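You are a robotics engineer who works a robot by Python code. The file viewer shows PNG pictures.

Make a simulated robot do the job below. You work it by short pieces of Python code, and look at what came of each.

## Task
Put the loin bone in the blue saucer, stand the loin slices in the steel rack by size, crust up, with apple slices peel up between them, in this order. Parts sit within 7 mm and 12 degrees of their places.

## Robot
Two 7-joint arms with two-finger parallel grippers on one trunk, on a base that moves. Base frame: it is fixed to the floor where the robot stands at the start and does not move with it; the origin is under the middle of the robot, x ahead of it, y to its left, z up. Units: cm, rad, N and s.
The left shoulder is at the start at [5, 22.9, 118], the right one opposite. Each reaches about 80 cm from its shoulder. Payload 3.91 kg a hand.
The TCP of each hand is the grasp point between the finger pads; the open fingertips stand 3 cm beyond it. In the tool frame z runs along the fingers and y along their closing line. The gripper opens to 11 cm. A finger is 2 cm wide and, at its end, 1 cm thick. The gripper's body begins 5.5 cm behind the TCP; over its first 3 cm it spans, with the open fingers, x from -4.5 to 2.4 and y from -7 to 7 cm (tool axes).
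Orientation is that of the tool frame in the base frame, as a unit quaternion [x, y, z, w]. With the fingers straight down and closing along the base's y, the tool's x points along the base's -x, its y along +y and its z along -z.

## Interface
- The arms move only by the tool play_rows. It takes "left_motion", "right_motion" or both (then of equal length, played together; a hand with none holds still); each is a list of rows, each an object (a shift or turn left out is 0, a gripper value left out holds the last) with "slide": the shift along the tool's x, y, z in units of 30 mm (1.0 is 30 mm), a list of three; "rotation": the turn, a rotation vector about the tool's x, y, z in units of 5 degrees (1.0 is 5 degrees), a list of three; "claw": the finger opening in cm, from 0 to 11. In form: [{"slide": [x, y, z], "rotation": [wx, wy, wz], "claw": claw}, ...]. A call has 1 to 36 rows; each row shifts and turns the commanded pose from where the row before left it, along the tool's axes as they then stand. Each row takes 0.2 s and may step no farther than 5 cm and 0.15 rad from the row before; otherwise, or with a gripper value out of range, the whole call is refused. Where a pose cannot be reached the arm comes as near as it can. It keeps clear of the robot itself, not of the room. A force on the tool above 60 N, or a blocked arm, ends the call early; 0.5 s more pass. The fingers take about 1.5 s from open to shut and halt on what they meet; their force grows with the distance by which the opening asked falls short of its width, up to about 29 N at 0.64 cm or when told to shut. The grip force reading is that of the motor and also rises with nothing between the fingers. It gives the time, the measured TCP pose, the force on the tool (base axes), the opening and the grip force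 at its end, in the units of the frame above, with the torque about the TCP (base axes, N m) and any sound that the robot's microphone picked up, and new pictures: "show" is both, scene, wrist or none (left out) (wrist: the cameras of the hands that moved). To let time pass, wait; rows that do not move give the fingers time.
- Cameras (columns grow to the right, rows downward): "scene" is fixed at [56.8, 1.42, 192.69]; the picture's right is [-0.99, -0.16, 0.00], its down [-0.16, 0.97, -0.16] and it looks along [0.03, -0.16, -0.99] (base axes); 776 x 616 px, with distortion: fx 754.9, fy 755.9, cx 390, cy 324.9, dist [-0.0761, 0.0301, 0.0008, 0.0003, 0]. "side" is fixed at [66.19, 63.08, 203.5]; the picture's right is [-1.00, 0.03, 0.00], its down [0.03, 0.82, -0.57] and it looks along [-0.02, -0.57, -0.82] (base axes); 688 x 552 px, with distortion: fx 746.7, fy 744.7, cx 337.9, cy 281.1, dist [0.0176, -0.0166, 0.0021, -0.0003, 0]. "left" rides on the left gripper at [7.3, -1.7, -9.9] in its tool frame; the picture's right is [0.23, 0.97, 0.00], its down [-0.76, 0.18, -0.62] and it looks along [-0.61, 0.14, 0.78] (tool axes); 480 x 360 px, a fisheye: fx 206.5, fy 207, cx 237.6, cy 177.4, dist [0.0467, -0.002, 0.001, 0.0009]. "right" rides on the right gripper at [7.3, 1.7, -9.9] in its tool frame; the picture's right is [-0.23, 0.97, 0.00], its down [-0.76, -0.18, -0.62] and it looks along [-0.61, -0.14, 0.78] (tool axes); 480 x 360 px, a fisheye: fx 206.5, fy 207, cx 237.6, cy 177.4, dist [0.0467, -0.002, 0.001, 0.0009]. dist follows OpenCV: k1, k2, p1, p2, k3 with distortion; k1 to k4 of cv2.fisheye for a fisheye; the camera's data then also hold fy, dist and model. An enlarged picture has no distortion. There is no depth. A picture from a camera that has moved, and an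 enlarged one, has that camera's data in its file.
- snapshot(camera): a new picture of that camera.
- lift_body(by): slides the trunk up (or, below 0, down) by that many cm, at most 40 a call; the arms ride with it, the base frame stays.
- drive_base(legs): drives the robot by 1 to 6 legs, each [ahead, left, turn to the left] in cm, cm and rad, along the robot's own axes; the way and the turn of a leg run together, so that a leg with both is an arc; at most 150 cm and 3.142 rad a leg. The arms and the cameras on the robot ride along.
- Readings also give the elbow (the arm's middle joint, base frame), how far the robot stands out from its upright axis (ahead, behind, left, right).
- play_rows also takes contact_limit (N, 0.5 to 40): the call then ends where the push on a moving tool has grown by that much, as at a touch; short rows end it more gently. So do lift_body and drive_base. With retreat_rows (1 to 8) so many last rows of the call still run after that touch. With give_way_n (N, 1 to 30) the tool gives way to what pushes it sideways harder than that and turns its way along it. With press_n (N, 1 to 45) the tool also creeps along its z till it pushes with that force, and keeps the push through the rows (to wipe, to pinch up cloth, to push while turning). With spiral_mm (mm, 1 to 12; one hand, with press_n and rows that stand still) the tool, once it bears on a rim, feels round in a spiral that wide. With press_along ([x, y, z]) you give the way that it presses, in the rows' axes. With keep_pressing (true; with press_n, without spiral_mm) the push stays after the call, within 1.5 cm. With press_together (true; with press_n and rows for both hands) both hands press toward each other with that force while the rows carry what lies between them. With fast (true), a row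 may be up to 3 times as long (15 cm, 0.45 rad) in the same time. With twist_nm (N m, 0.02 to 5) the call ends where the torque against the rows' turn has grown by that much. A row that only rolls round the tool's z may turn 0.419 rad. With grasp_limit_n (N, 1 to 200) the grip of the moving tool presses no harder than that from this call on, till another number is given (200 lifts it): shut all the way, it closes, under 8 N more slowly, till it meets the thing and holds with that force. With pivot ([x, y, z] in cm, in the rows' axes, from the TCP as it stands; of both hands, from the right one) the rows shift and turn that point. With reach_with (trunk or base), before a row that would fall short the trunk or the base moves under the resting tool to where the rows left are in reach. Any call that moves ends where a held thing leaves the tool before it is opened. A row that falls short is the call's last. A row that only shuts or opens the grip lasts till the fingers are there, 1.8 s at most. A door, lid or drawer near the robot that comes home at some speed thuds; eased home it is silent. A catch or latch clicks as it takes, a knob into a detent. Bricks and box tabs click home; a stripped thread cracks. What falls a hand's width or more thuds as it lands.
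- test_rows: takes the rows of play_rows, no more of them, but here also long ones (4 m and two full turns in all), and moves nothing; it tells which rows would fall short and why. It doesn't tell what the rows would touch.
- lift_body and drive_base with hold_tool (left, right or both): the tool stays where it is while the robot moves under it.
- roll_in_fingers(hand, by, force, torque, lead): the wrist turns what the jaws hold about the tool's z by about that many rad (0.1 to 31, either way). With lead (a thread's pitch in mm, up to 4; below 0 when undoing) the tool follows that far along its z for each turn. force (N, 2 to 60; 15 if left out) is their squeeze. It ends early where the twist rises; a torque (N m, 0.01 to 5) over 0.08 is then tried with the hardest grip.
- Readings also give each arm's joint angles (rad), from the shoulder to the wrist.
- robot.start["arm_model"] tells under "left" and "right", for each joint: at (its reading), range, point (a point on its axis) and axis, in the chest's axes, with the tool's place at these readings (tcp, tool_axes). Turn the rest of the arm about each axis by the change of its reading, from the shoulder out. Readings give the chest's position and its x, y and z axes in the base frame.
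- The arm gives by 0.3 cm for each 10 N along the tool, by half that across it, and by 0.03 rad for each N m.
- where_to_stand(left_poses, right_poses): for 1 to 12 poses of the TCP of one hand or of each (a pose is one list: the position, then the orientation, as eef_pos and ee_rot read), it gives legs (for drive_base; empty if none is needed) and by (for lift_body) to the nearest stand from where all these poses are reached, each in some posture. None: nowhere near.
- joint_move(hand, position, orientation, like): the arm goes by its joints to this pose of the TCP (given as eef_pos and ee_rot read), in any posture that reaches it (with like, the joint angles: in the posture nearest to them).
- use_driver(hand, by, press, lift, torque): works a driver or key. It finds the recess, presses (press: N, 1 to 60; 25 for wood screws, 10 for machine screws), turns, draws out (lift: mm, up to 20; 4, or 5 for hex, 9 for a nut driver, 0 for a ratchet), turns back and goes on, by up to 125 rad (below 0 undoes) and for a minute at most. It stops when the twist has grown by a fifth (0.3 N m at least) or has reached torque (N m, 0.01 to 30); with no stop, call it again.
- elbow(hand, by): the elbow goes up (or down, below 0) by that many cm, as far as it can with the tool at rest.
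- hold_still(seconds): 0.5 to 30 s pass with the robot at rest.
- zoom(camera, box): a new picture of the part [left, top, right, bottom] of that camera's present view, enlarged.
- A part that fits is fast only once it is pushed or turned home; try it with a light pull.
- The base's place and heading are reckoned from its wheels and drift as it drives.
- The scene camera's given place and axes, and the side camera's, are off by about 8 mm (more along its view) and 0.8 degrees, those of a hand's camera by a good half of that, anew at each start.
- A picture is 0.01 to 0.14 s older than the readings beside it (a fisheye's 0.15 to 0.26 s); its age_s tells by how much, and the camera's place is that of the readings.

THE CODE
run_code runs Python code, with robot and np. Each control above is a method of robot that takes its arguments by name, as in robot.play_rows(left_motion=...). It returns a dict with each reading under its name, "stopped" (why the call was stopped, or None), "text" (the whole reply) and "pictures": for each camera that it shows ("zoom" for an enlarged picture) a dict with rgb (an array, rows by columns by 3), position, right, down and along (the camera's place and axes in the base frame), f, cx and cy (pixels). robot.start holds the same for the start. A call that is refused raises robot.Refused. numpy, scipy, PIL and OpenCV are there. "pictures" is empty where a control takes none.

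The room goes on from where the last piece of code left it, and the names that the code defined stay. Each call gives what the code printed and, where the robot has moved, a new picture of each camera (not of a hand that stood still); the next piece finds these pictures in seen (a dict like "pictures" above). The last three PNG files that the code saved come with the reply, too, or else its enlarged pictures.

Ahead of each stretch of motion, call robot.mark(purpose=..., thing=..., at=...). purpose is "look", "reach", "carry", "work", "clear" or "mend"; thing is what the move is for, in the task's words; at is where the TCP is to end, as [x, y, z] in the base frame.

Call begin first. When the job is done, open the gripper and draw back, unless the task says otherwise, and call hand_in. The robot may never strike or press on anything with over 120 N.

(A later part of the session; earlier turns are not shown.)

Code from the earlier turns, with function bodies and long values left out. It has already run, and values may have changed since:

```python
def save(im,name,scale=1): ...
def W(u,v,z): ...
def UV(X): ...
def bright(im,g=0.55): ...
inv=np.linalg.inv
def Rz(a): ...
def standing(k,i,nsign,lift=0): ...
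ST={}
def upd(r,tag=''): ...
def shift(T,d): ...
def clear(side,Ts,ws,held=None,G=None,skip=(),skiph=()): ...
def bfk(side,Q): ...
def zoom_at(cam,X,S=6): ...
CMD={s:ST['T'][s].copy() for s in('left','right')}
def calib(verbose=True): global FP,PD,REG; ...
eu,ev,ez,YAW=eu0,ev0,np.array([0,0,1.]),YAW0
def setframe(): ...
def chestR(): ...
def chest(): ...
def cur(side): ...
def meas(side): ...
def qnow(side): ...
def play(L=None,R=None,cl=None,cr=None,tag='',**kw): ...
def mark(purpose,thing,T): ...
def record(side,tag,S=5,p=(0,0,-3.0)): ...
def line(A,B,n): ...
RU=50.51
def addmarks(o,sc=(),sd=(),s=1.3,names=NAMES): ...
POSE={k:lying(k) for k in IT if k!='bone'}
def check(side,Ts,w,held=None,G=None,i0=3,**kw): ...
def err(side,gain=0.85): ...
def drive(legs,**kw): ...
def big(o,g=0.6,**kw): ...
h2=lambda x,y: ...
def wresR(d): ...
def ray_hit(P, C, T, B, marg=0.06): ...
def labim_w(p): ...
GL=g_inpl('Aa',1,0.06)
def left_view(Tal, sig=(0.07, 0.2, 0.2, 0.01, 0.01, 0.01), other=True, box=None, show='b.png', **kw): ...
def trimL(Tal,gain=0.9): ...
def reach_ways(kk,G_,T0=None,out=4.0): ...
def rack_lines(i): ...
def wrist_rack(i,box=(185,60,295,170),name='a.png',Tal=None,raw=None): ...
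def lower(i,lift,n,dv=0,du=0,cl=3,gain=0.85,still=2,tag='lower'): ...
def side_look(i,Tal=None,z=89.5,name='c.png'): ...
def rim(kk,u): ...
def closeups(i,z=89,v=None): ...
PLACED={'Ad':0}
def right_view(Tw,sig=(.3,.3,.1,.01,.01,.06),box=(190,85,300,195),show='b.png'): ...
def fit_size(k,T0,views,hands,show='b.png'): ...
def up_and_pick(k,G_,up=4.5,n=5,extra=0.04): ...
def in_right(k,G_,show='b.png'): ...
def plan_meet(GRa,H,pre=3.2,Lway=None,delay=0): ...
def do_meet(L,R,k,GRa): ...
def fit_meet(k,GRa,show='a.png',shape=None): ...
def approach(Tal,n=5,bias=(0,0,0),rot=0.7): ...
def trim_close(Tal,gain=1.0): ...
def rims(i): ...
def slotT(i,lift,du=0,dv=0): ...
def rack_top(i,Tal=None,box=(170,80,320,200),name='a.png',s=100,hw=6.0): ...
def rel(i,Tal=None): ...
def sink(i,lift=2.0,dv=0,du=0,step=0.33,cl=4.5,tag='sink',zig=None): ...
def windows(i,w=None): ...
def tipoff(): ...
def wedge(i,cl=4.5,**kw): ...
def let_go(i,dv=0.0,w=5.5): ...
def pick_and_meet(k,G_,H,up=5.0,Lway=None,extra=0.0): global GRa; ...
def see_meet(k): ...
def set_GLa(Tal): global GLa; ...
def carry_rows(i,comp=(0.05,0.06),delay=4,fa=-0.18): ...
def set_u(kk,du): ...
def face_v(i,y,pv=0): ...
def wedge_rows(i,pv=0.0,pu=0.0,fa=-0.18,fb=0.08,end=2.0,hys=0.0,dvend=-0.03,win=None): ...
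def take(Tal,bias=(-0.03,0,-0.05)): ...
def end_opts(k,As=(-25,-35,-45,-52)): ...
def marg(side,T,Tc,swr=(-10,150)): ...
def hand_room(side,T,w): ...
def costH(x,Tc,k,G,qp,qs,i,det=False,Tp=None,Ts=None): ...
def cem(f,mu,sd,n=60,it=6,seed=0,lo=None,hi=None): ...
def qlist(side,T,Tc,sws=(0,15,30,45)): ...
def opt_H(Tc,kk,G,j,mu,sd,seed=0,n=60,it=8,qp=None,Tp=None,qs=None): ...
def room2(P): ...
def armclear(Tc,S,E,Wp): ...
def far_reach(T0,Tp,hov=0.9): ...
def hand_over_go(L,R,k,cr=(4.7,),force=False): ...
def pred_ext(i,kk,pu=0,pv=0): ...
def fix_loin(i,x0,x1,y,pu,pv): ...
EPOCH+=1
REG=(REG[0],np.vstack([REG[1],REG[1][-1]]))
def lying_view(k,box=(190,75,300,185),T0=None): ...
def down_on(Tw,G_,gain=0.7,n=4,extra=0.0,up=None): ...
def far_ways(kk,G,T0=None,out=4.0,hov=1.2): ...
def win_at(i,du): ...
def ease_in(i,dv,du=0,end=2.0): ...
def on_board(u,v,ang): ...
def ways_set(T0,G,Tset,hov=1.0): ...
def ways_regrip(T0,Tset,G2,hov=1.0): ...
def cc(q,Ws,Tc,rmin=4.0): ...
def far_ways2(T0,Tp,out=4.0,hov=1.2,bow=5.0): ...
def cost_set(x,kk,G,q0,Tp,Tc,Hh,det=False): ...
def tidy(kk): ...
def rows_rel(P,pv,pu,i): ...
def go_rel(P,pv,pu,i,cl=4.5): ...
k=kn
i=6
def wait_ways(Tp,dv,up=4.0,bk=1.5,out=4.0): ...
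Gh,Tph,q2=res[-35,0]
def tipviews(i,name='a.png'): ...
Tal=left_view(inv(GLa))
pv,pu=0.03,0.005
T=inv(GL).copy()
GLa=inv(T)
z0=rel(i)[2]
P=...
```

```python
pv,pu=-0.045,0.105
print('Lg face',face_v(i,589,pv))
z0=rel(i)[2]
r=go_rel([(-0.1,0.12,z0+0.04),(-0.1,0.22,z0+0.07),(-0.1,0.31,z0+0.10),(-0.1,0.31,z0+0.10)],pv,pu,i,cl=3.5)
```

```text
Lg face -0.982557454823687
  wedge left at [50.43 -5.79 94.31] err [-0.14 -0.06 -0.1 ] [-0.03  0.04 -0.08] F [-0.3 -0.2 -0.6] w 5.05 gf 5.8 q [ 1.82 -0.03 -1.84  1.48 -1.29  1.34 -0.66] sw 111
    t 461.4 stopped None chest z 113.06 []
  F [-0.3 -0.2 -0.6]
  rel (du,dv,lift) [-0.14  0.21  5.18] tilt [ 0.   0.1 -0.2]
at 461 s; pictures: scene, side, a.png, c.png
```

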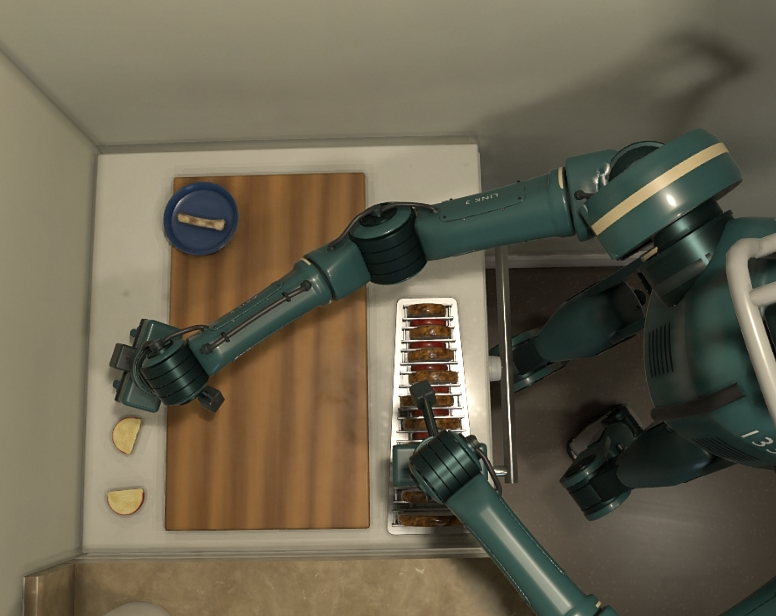

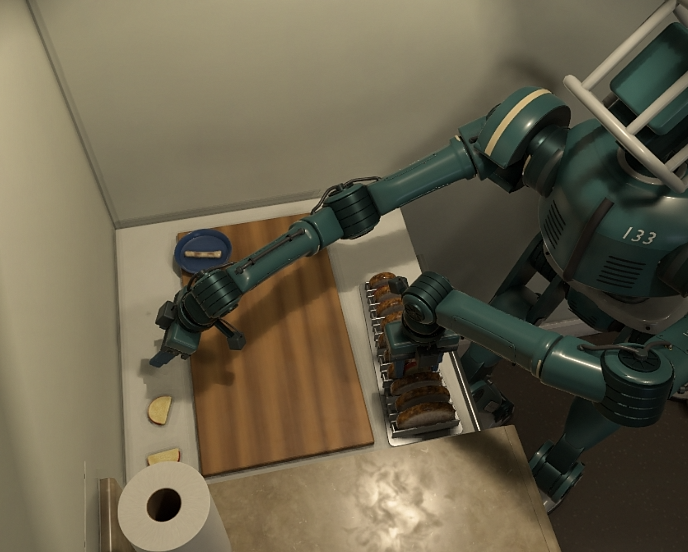

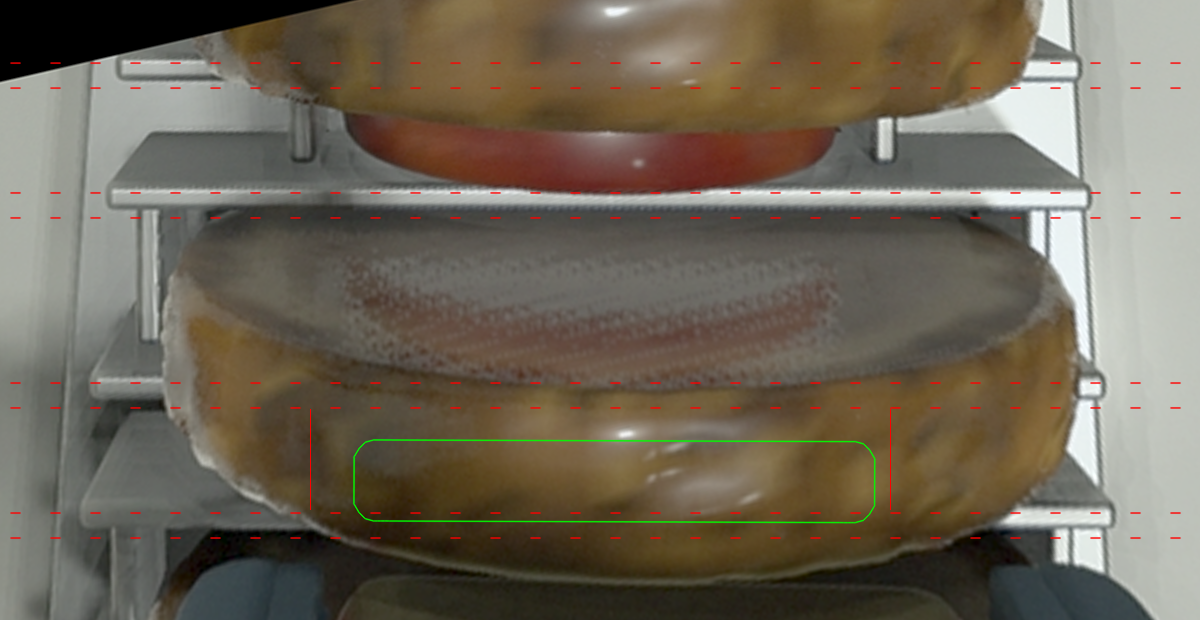

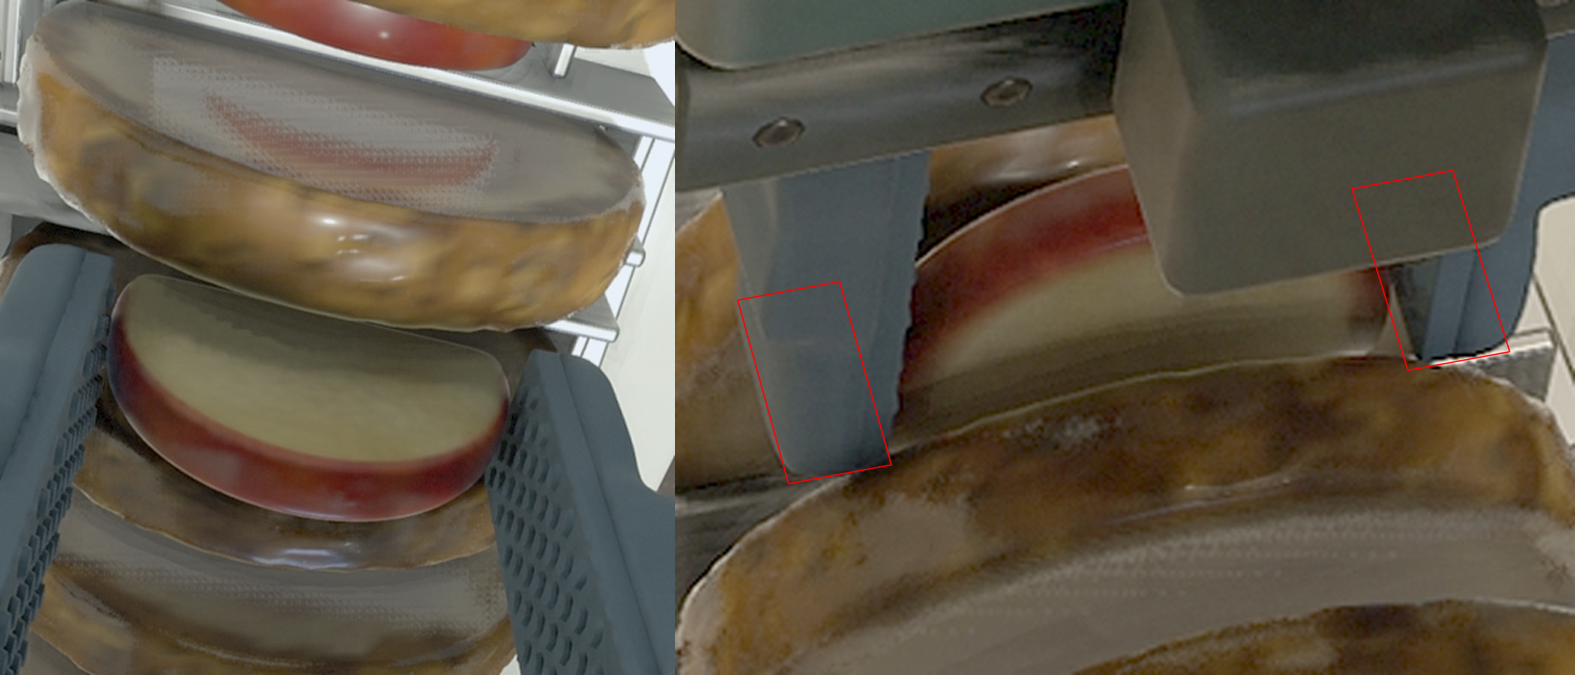

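```python
pv,pu=-0.08,0.005
print('Lg face',face_v(i,582,pv),pred_ext(i,'Lg',pu,pv),rel(i))
```

```text
Lg face -0.936143692870136 (172, 1090, 588) [-0.14   0.208  5.185]
at 461 s; pictures: none, as the robot has not moved
```

```python
z0=rel(i)[2]
P=[(-0.11,0.19,z0),(-0.11,0.18,z0-0.2),(-0.1,0.17,z0-0.42),(-0.09,0.10,z0-0.6),(-0.07,0.04,4.35),(-0.05,0.02,4.05),(-0.03,0.01,3.7),(-0.03,0.0,3.3),(-0.03,0.0,2.9),(-0.03,0.0,2.55),(-0.03,0.0,2.25),(-0.03,0.0,1.95)]
r=go_rel(P,pv,pu,i,cl=4.0)
```

```text
wedge left at [50.55 -5.94 91.31] err [-0.14  0.07  0.13] [-0.16 -0.02 -0.05] F [ 0.1 -1.7  0.3] w 5.05 gf 5.0 q [ 1.77 -0.04 -1.87  1.47 -1.33  1.29 -0.66] sw 111
    t 464.4 stopped None chest z 113.06 []
  F [ 0.1 -1.7  0.3]
  rel (du,dv,lift) [-0.02  0.05  2.18] tilt [-0.1  0.1 -0.2]
at 464 s; pictures: scene, left, side, a.png, c.png
```

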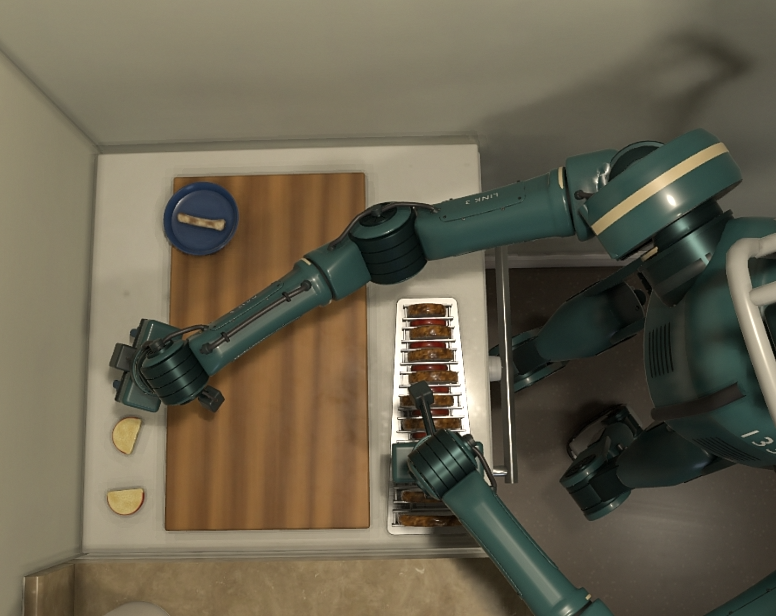

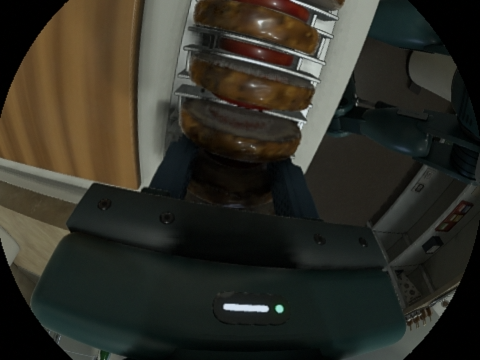

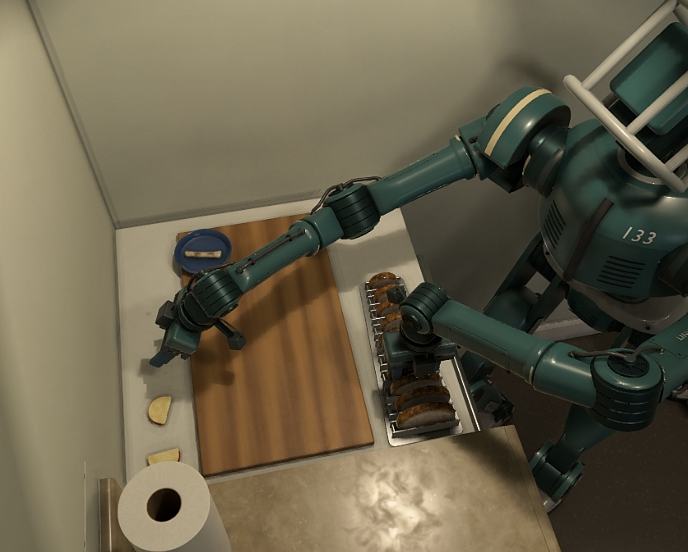

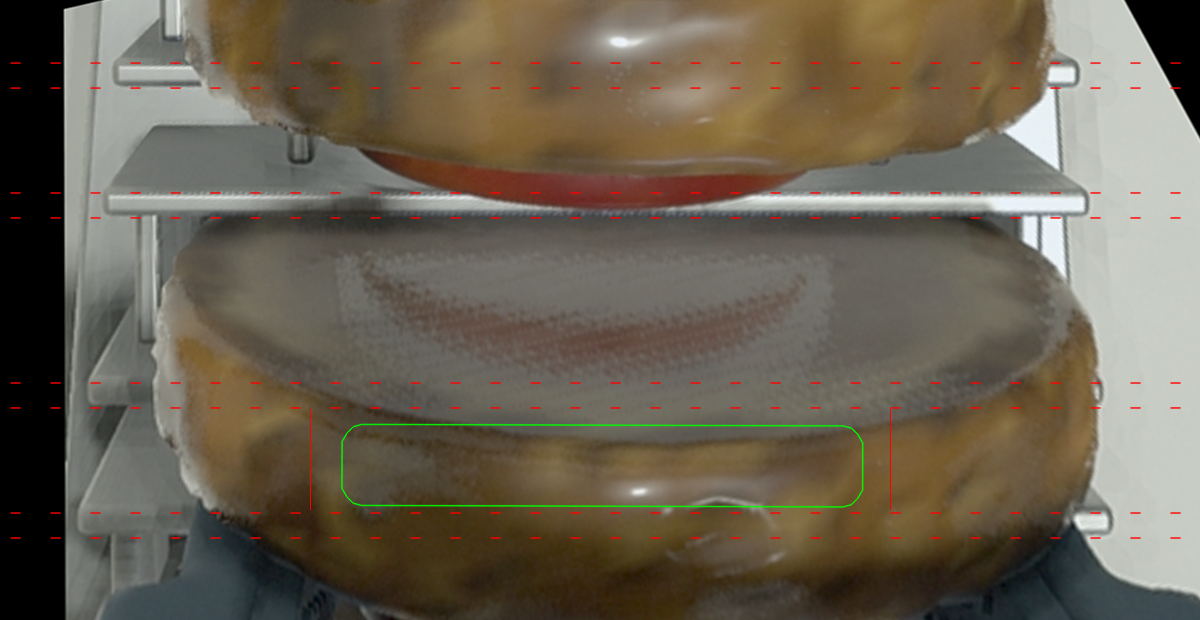

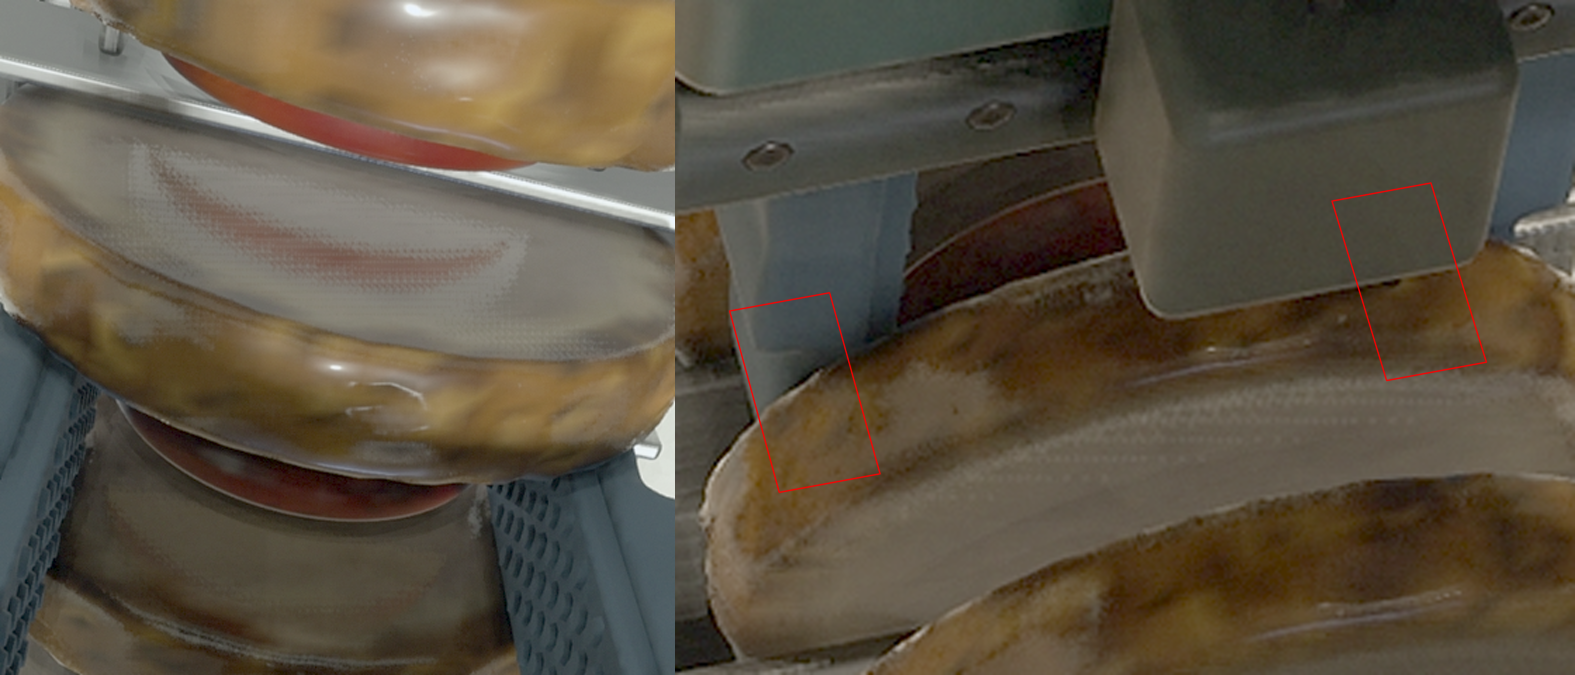

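```python
r=ease_in(i,-0.06,du=0.04,end=1.95)
if rel(i)[2]<2.15 and not r['stopped']:
    r=let_go(i,0.0)
```

```text
in left at [50.72 -6.03 91.03] err [-0.    0.03  0.17] [-0.05 -0.01 -0.01] F [-0.2  0.   0.5] w 5.05 gf 5.9 q [ 1.76 -0.05 -1.88  1.46 -1.34  1.29 -0.66] sw 111
    t 465.6 stopped None chest z 113.06 []
  F [-0.2  0.   0.5]
  rel (du,dv,lift) [ 0.16 -0.04  1.9 ] tilt [ 0.   0.1 -0.1]
  open left at [50.72 -6.04 91.03] err [-0.01  0.03  0.16] [-0.05 -0.01 -0.01] F [ 0.4 -1.5 -0.4] w 5.43 gf 0.0 q [ 1.76 -0.05 -1.88  1.46 -1.34  1.29 -0.66] sw 111
    t 466.8 stopped None chest z 113.06 []
  rel (du,dv,lift) [ 0.15 -0.04  1.9 ] tilt [ 0.   0.1 -0.1]
at 467 s; pictures: scene, left, side, c.png, a.png
```

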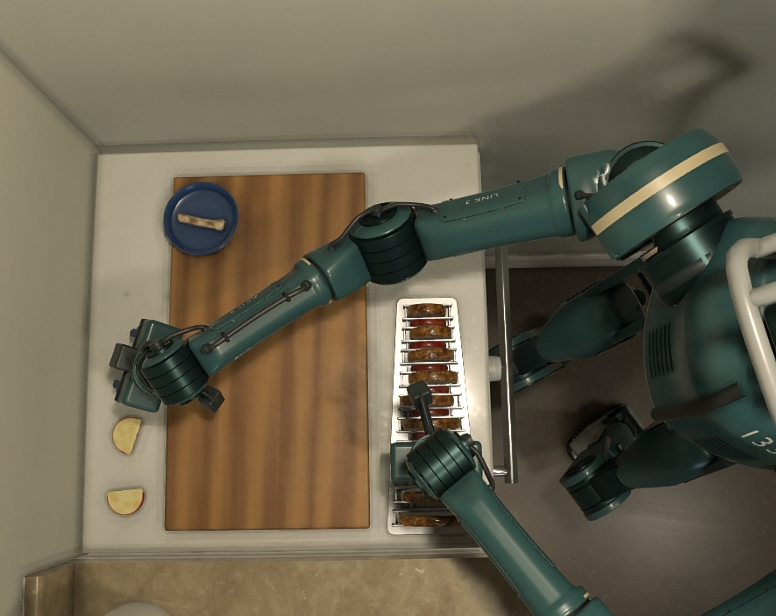

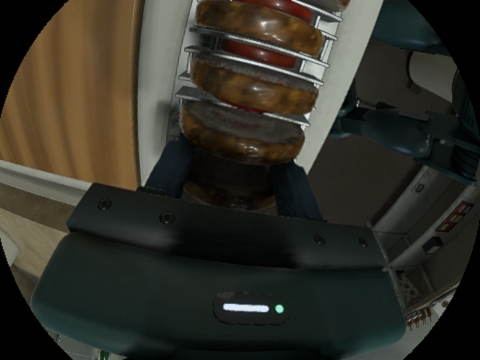

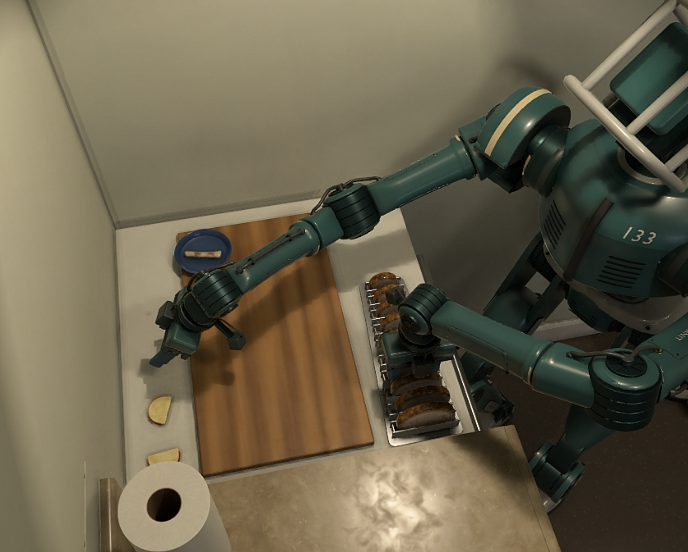

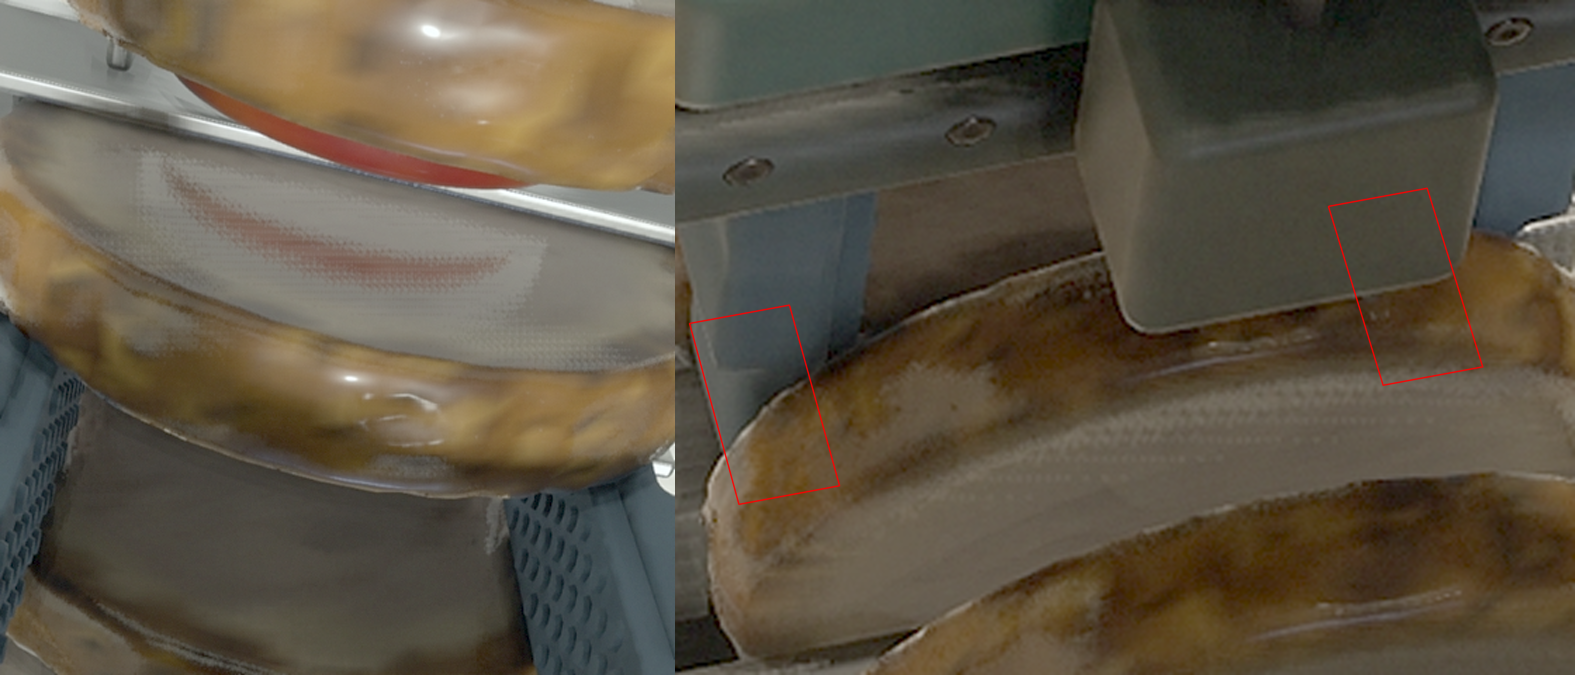

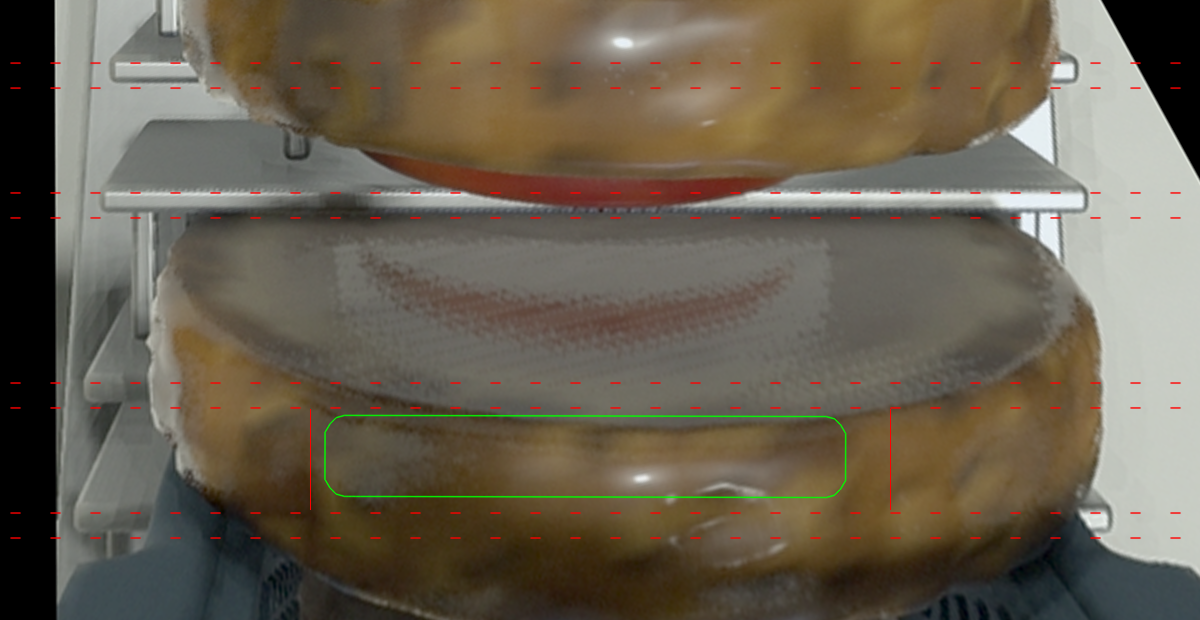

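```python
POSE[k]=standing(k,i,-1); PLACED[k]=i
T0=cur('left'); L=[shift(T0,ez*h) for h in (0.6,1.6,3.0,4.8,6.6,7.9,8.5)]
mark('clear','apple slice',L[-1]); r=play(L=L+[L[-1]]*2,tag='rise')
Tc=chest()
for dv in (0,3,6,10,12):
    T2=shift(Tc,ev*dv); out=[]
    for s in('left','right'):
        S,E,Wp,_,_=bfk(s,qnow(s)[None]); out+=[s,armclear(T2,S,E,Wp).round(1),[(b,a[0]) for a,b in clear(s,[shift(cur(s),ev*dv)],ST[s+'_width'])[:2]]]
    print(dv,out)
V=zoom_at('side',W(RU,-8,88),4); save(bright(V['rgb'],0.6),'c.png')
```

```text
rise left at [50.66 -6.12 99.38] err [-0.07 -0.05  0.01] [-0.04 -0.01 -0.02] F [0.8 0.4 0.7] w 5.43 gf 0.0 q [ 1.89 -0.03 -1.76  1.44 -1.23  1.43 -0.68] sw 110
    t 468.7 stopped None chest z 113.06 []
0 ['left', array([20.7]), [('Ld', 4.33), ('Lg', 4.64)], 'right', array([6.5]), [('board', 3.76), ('room', 4.13)]]
3 ['left', array([20.4]), [('Li', 3.94), ('Ld', 4.33)], 'right', array([5.9]), [('Ah', 3.35), ('board', 3.76)]]
6 ['left', array([20.1]), [('Lc', 3.73), ('Li', 3.94)], 'right', array([5.6]), [('Ah', 3.33), ('board', 3.76)]]
10 ['left', array([19.8]), [('Lc', 3.74), ('room', 4.91)], 'right', array([5.2]), [('Ah', 3.4), ('board', 3.76)]]
12 ['left', array([20.]), [('Lc', 4.42), ('room', 4.86)], 'right', array([5.]), [('Ah', 3.57), ('Ai', 3.71)]]
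at 469 s; pictures: scene, left, side, c.png
```

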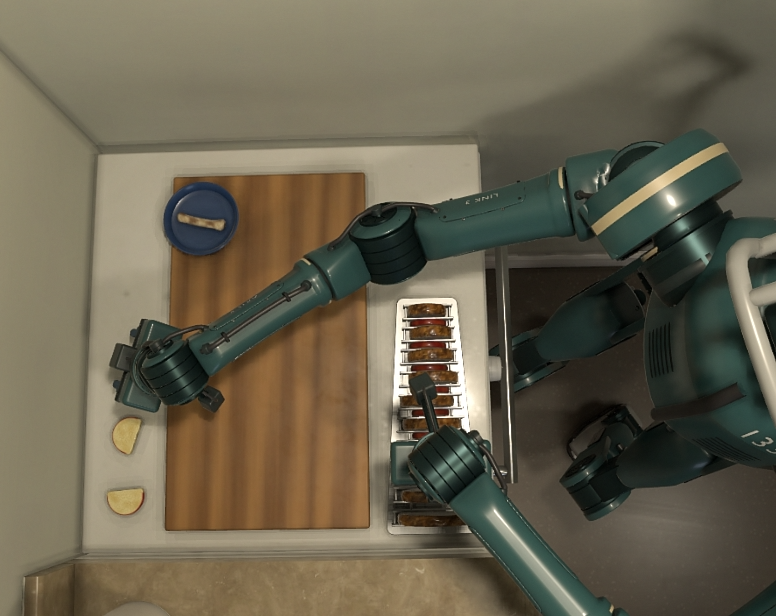

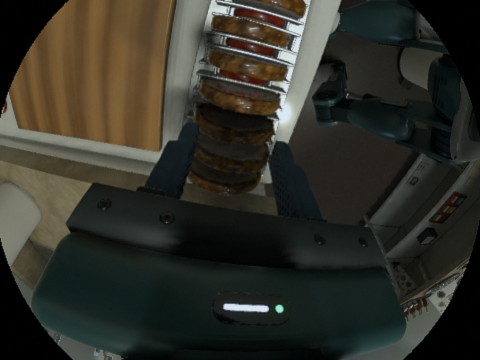

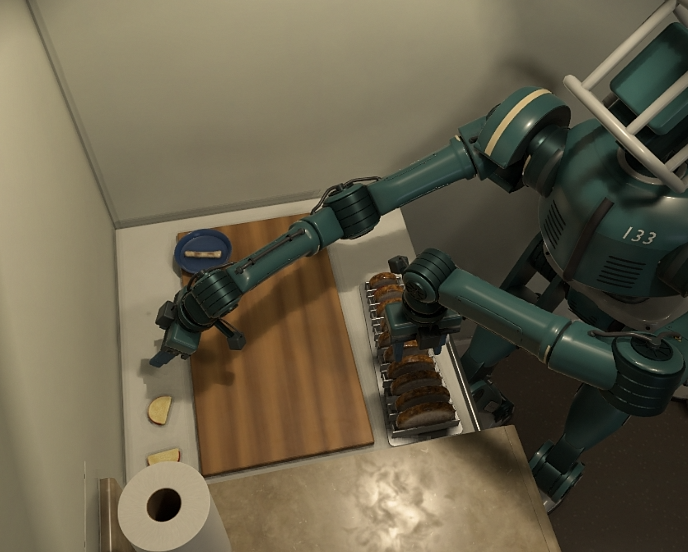

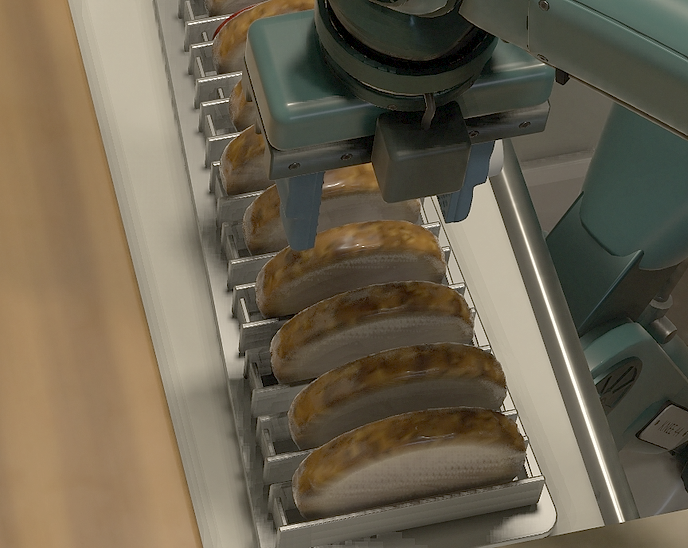

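```python
C=chest(); h=np.arctan2(C[1,0],C[0,0]); d=Rz(-h)[:2,:2]@(ev*10.0-eu*0.1)[:2]; leg=[float(d[0]),float(d[1]),0.0]; print(leg)
mark('reach','apple slice',shift(cur('right'),ev*10))
r,Lrel,Rrel=drive([leg])
CMD['left']=chestR()@Lrel; CMD['right']=chestR()@Rrel
upd(robot.hold_still(seconds=0.5))
EPOCH+=1; REG=(REG[0],np.vstack([REG[1],REG[1][-1]])); setframe()
print(UV(chest()[:3,3]),UV(meas('left')[:3,3]),UV(meas('right')[:3,3]),err('left'),err('right'))
oL=record('left','B2 left'); oR=record('right','B2 right'); save(big(oL),'a.png'); save(big(oR),'b.png')
```

```text
[4.9529224067531805, 8.687839756388367, 0.0]
t: 470.4
left_eef_pos: [48.56, 13.2, 99.51]
left_ee_rot: [0.772, -0.636, -0.001, 0.001]
left_contact_force: [-0.4, 0.2, -0.7]
left_torque: [-0.02, -0.02, 0.01]
left_width: 5.43
left_finger_force: 0.1
left_joint angles: [1.885, -0.028, -1.756, 1.445, -1.23, 1.429, -0.682]
left_elbow: [24.51, 30.83, 122.29]
right_eef_pos: [91.18, 7.32, 92.23]
right_ee_rot: [0.051, 0.953, -0.016, 0.299]
right_contact_force: [0.8, -0.2, 0.6]
right_torque: [-0.05, 0.0, -0.03]
right_width: 6.37
right_finger_force: 0.1
right_joint angles: [1.166, 0.431, -0.637, 0.784, 0.286, -1.391, 0.911]
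right_elbow: [58.66, -11.93, 103.33]
trunk travel left (down, up): [-35.1, 15.2]
robot x, y, heading: [11.75, -6.91, 0.724]
stands out: [73.8, 29.5, 29.5, 46.3]
chest position: [11.79, -7.09, 113.05]
chest axes: [[0.7498, 0.6616, 0.0], [-0.6616, 0.7498, -0.0002], [-0.0002, 0.0002, 1.0]]
stops so far: 1
[ 10.731  -8.973 112.722] [50.582  3.786 99.306] [ 91.165 -10.136  91.951] [ 0.052 -0.044 -0.04 ] [ 0.15  -0.191  0.083]
at 471 s; pictures: scene, right, left, side, a.png, b.png
```

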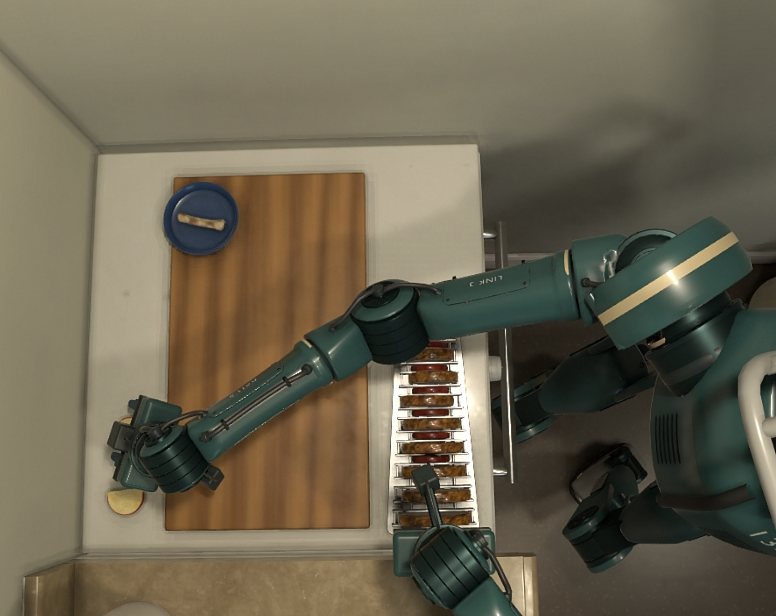

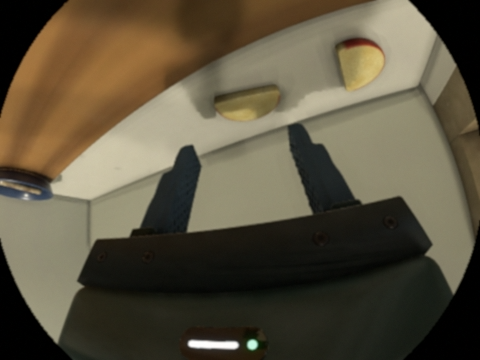

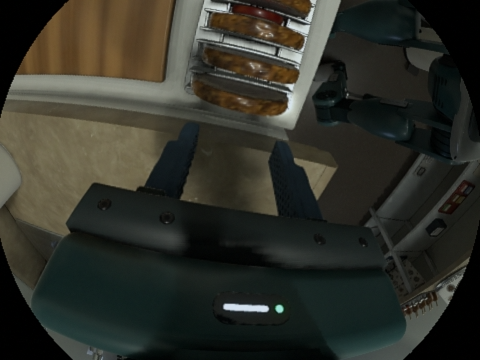

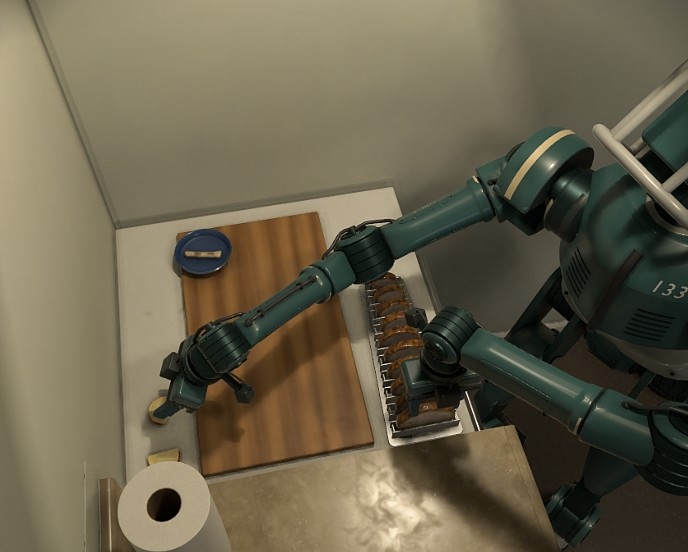

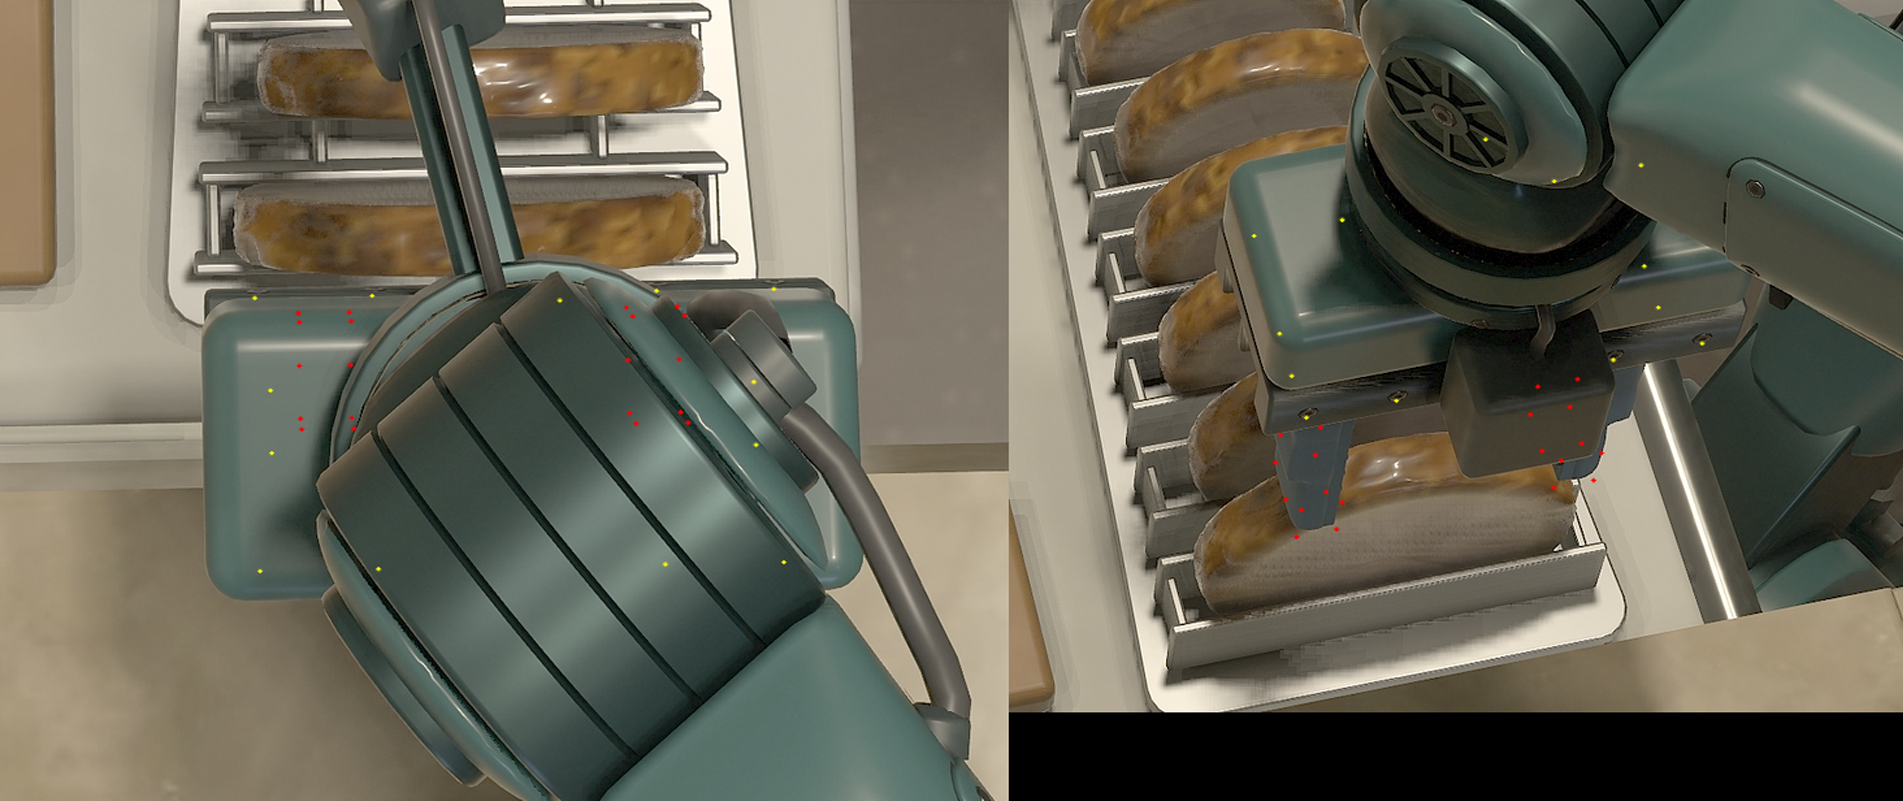

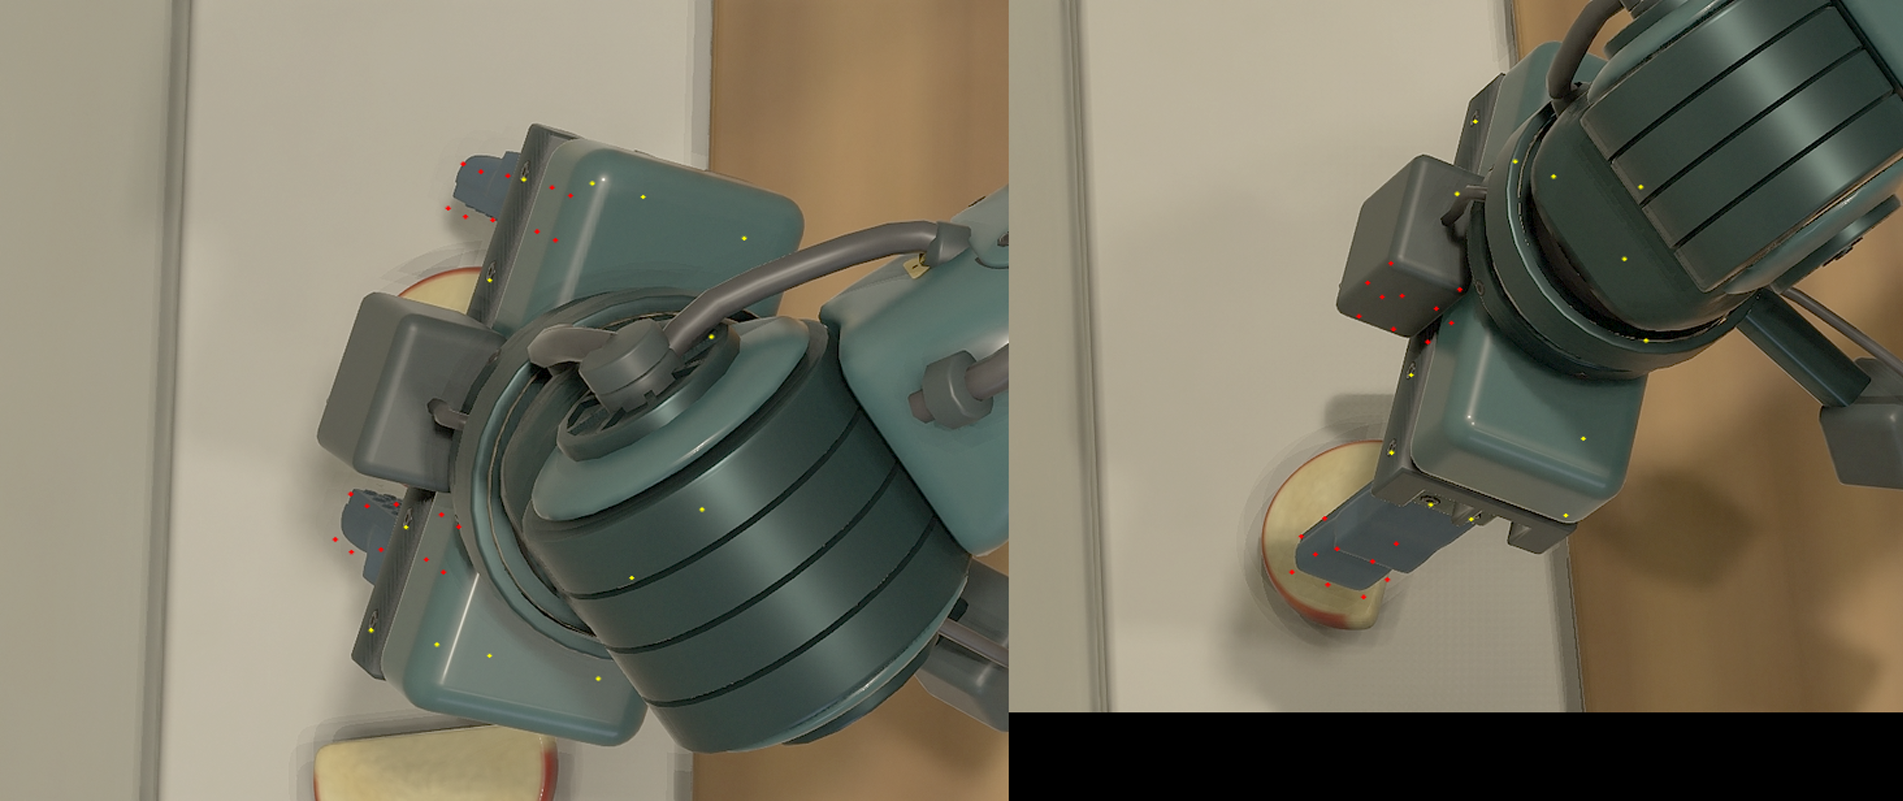

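```python
addmarks(oR,sc=[(525,171),(491,272),(407,518),(373,621)],sd=[(1477,116),(1412,369),(1393,447),(1431,500)])
addmarks(oL,sc=[(256,294),(373,292),(774,285)],sd=[(1308,414),(1398,397),(1615,355),(1704,339)])
calib()
print(UV(chest()[:3,3]),UV(meas('left')[:3,3]),UV(meas('right')[:3,3]))
k='Ah'; G_=Gh; i=7
Tw=lying_view(k,box=(195,55,295,155))
```

```text
{'scene': ['B-', 'A-', 'A+', 'B+'], 'sidec': ['B-', 'A+', 'B+', 'c+-']}
{'scene': ['b-', 'a-', 'b+'], 'sidec': ['B-', 'A-', 'A+', 'B+']}
g [ 0.002  0.267  0.    -0.   ] sd [0.001 0.056 0.001 0.001]
e [[0.1206, 0.2621, 0.0005], [0.3436, 1.0985, 0.0182], [0.1357, 0.1349, -0.0022], [-0.1088, 1.32, 0.0253], [-0.0792, 1.4322, 0.0262]] sd [0.064 0.058 0.002]
fp [ 2.337  2.52   4.599 -6.427  2.464  0.646 -8.805  0.544  1.629 -4.88   0.999]
   Ad hover [0.03 0.01 0.  ] [ 0.    0.02 -0.08]
   B1r [-0.02 -0.05  0.01] [ 0.05 -0.    0.  ]
   B1l [ 0.01  0.02 -0.01] [-0.02  0.01 -0.  ]
   Ae hover [0.   0.03 0.  ] [ 0.01 -0.01 -0.08]
   B2 left [-0.01  0.03  0.04] [-0.01  0.03  0.14]
   B2 right [ 0.01 -0.03 -0.02] [-0.01  0.01  0.03]
  big: [('s', 'scene', 'to+', array([-5.9, -2. ])), ('Ae hover', 'scene', 'B-', array([-3.5,  2.3])), ('Ae hover', 'scene', 'A-', array([ 0.4, -4. ]))]
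[ 10.675  -9.037 112.734] [50.546  3.697 99.305] [ 91.129 -10.263  91.935]
  shift [ 0.1  -0.02  0.01] turn [ 0.  -0.4 -0.2] n [90] inl 0.94 
  seen-model [ 0.09 -0.05  0.01]
at 471 s; pictures: b.png
```

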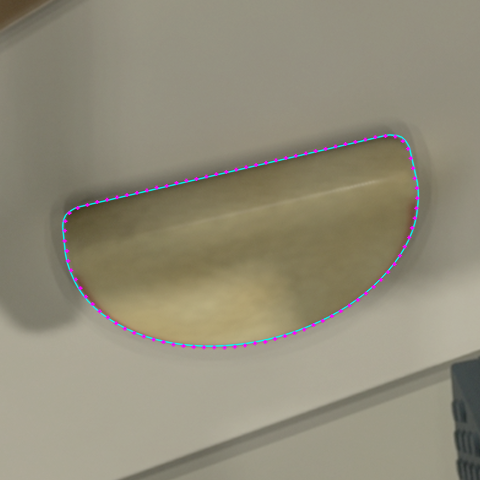

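```python
Tg=Tw@G_
print(check('right',line(cur('right'),Tg,8),6.4,i0=0))
r=down_on(Tw,G_,n=8,extra=0.03)
Tw2=lying_view(k,T0=Tw); d=(inv(meas('right'))@Tw2@G_)[:3,3]; print(d.round(2),UV(Tw2[:3,3]),UV((Tw2@G_)[:3,3]-meas('right')[:3,3]))
```

```text
n 8 step [0.67 0.  ] err 0.0 lim j4 0.49 room 5.0 dq 0.04 sw 42 [ 1.21  0.35 -0.66  0.52  0.26 -1.21  0.91]
   [('room', 0.14, 7), ('Ah', 0.45, 5), ('board', 2.67, 7), ('Ai', 3.22, 7)] every row is in reach
False
  down right at [92.67 -9.98 88.  ] err [-0.03 -0.31  0.17] [ 0.03 -0.02  0.63] F [-0.3  0.7 -0.7] w 6.37 gf 0.1 q [ 1.2   0.35 -0.65  0.53  0.26 -1.21  0.9 ] sw 42
    t 473.5 stopped None chest z 113.05 []
  off grasp (tool) [-0.01 -0.16 -0.15] z 0.13
  shift [-0.   -0.03  0.02] turn [-0.  -0.3 -0.1] n [90] inl 0.99 
  seen-model [-0.01 -0.03  0.02]
[0.01 0.14 0.13] [ 93.661 -10.163  85.137] [ 0.101  0.11  -0.114]
at 474 s; pictures: scene, right, side, b.png
```

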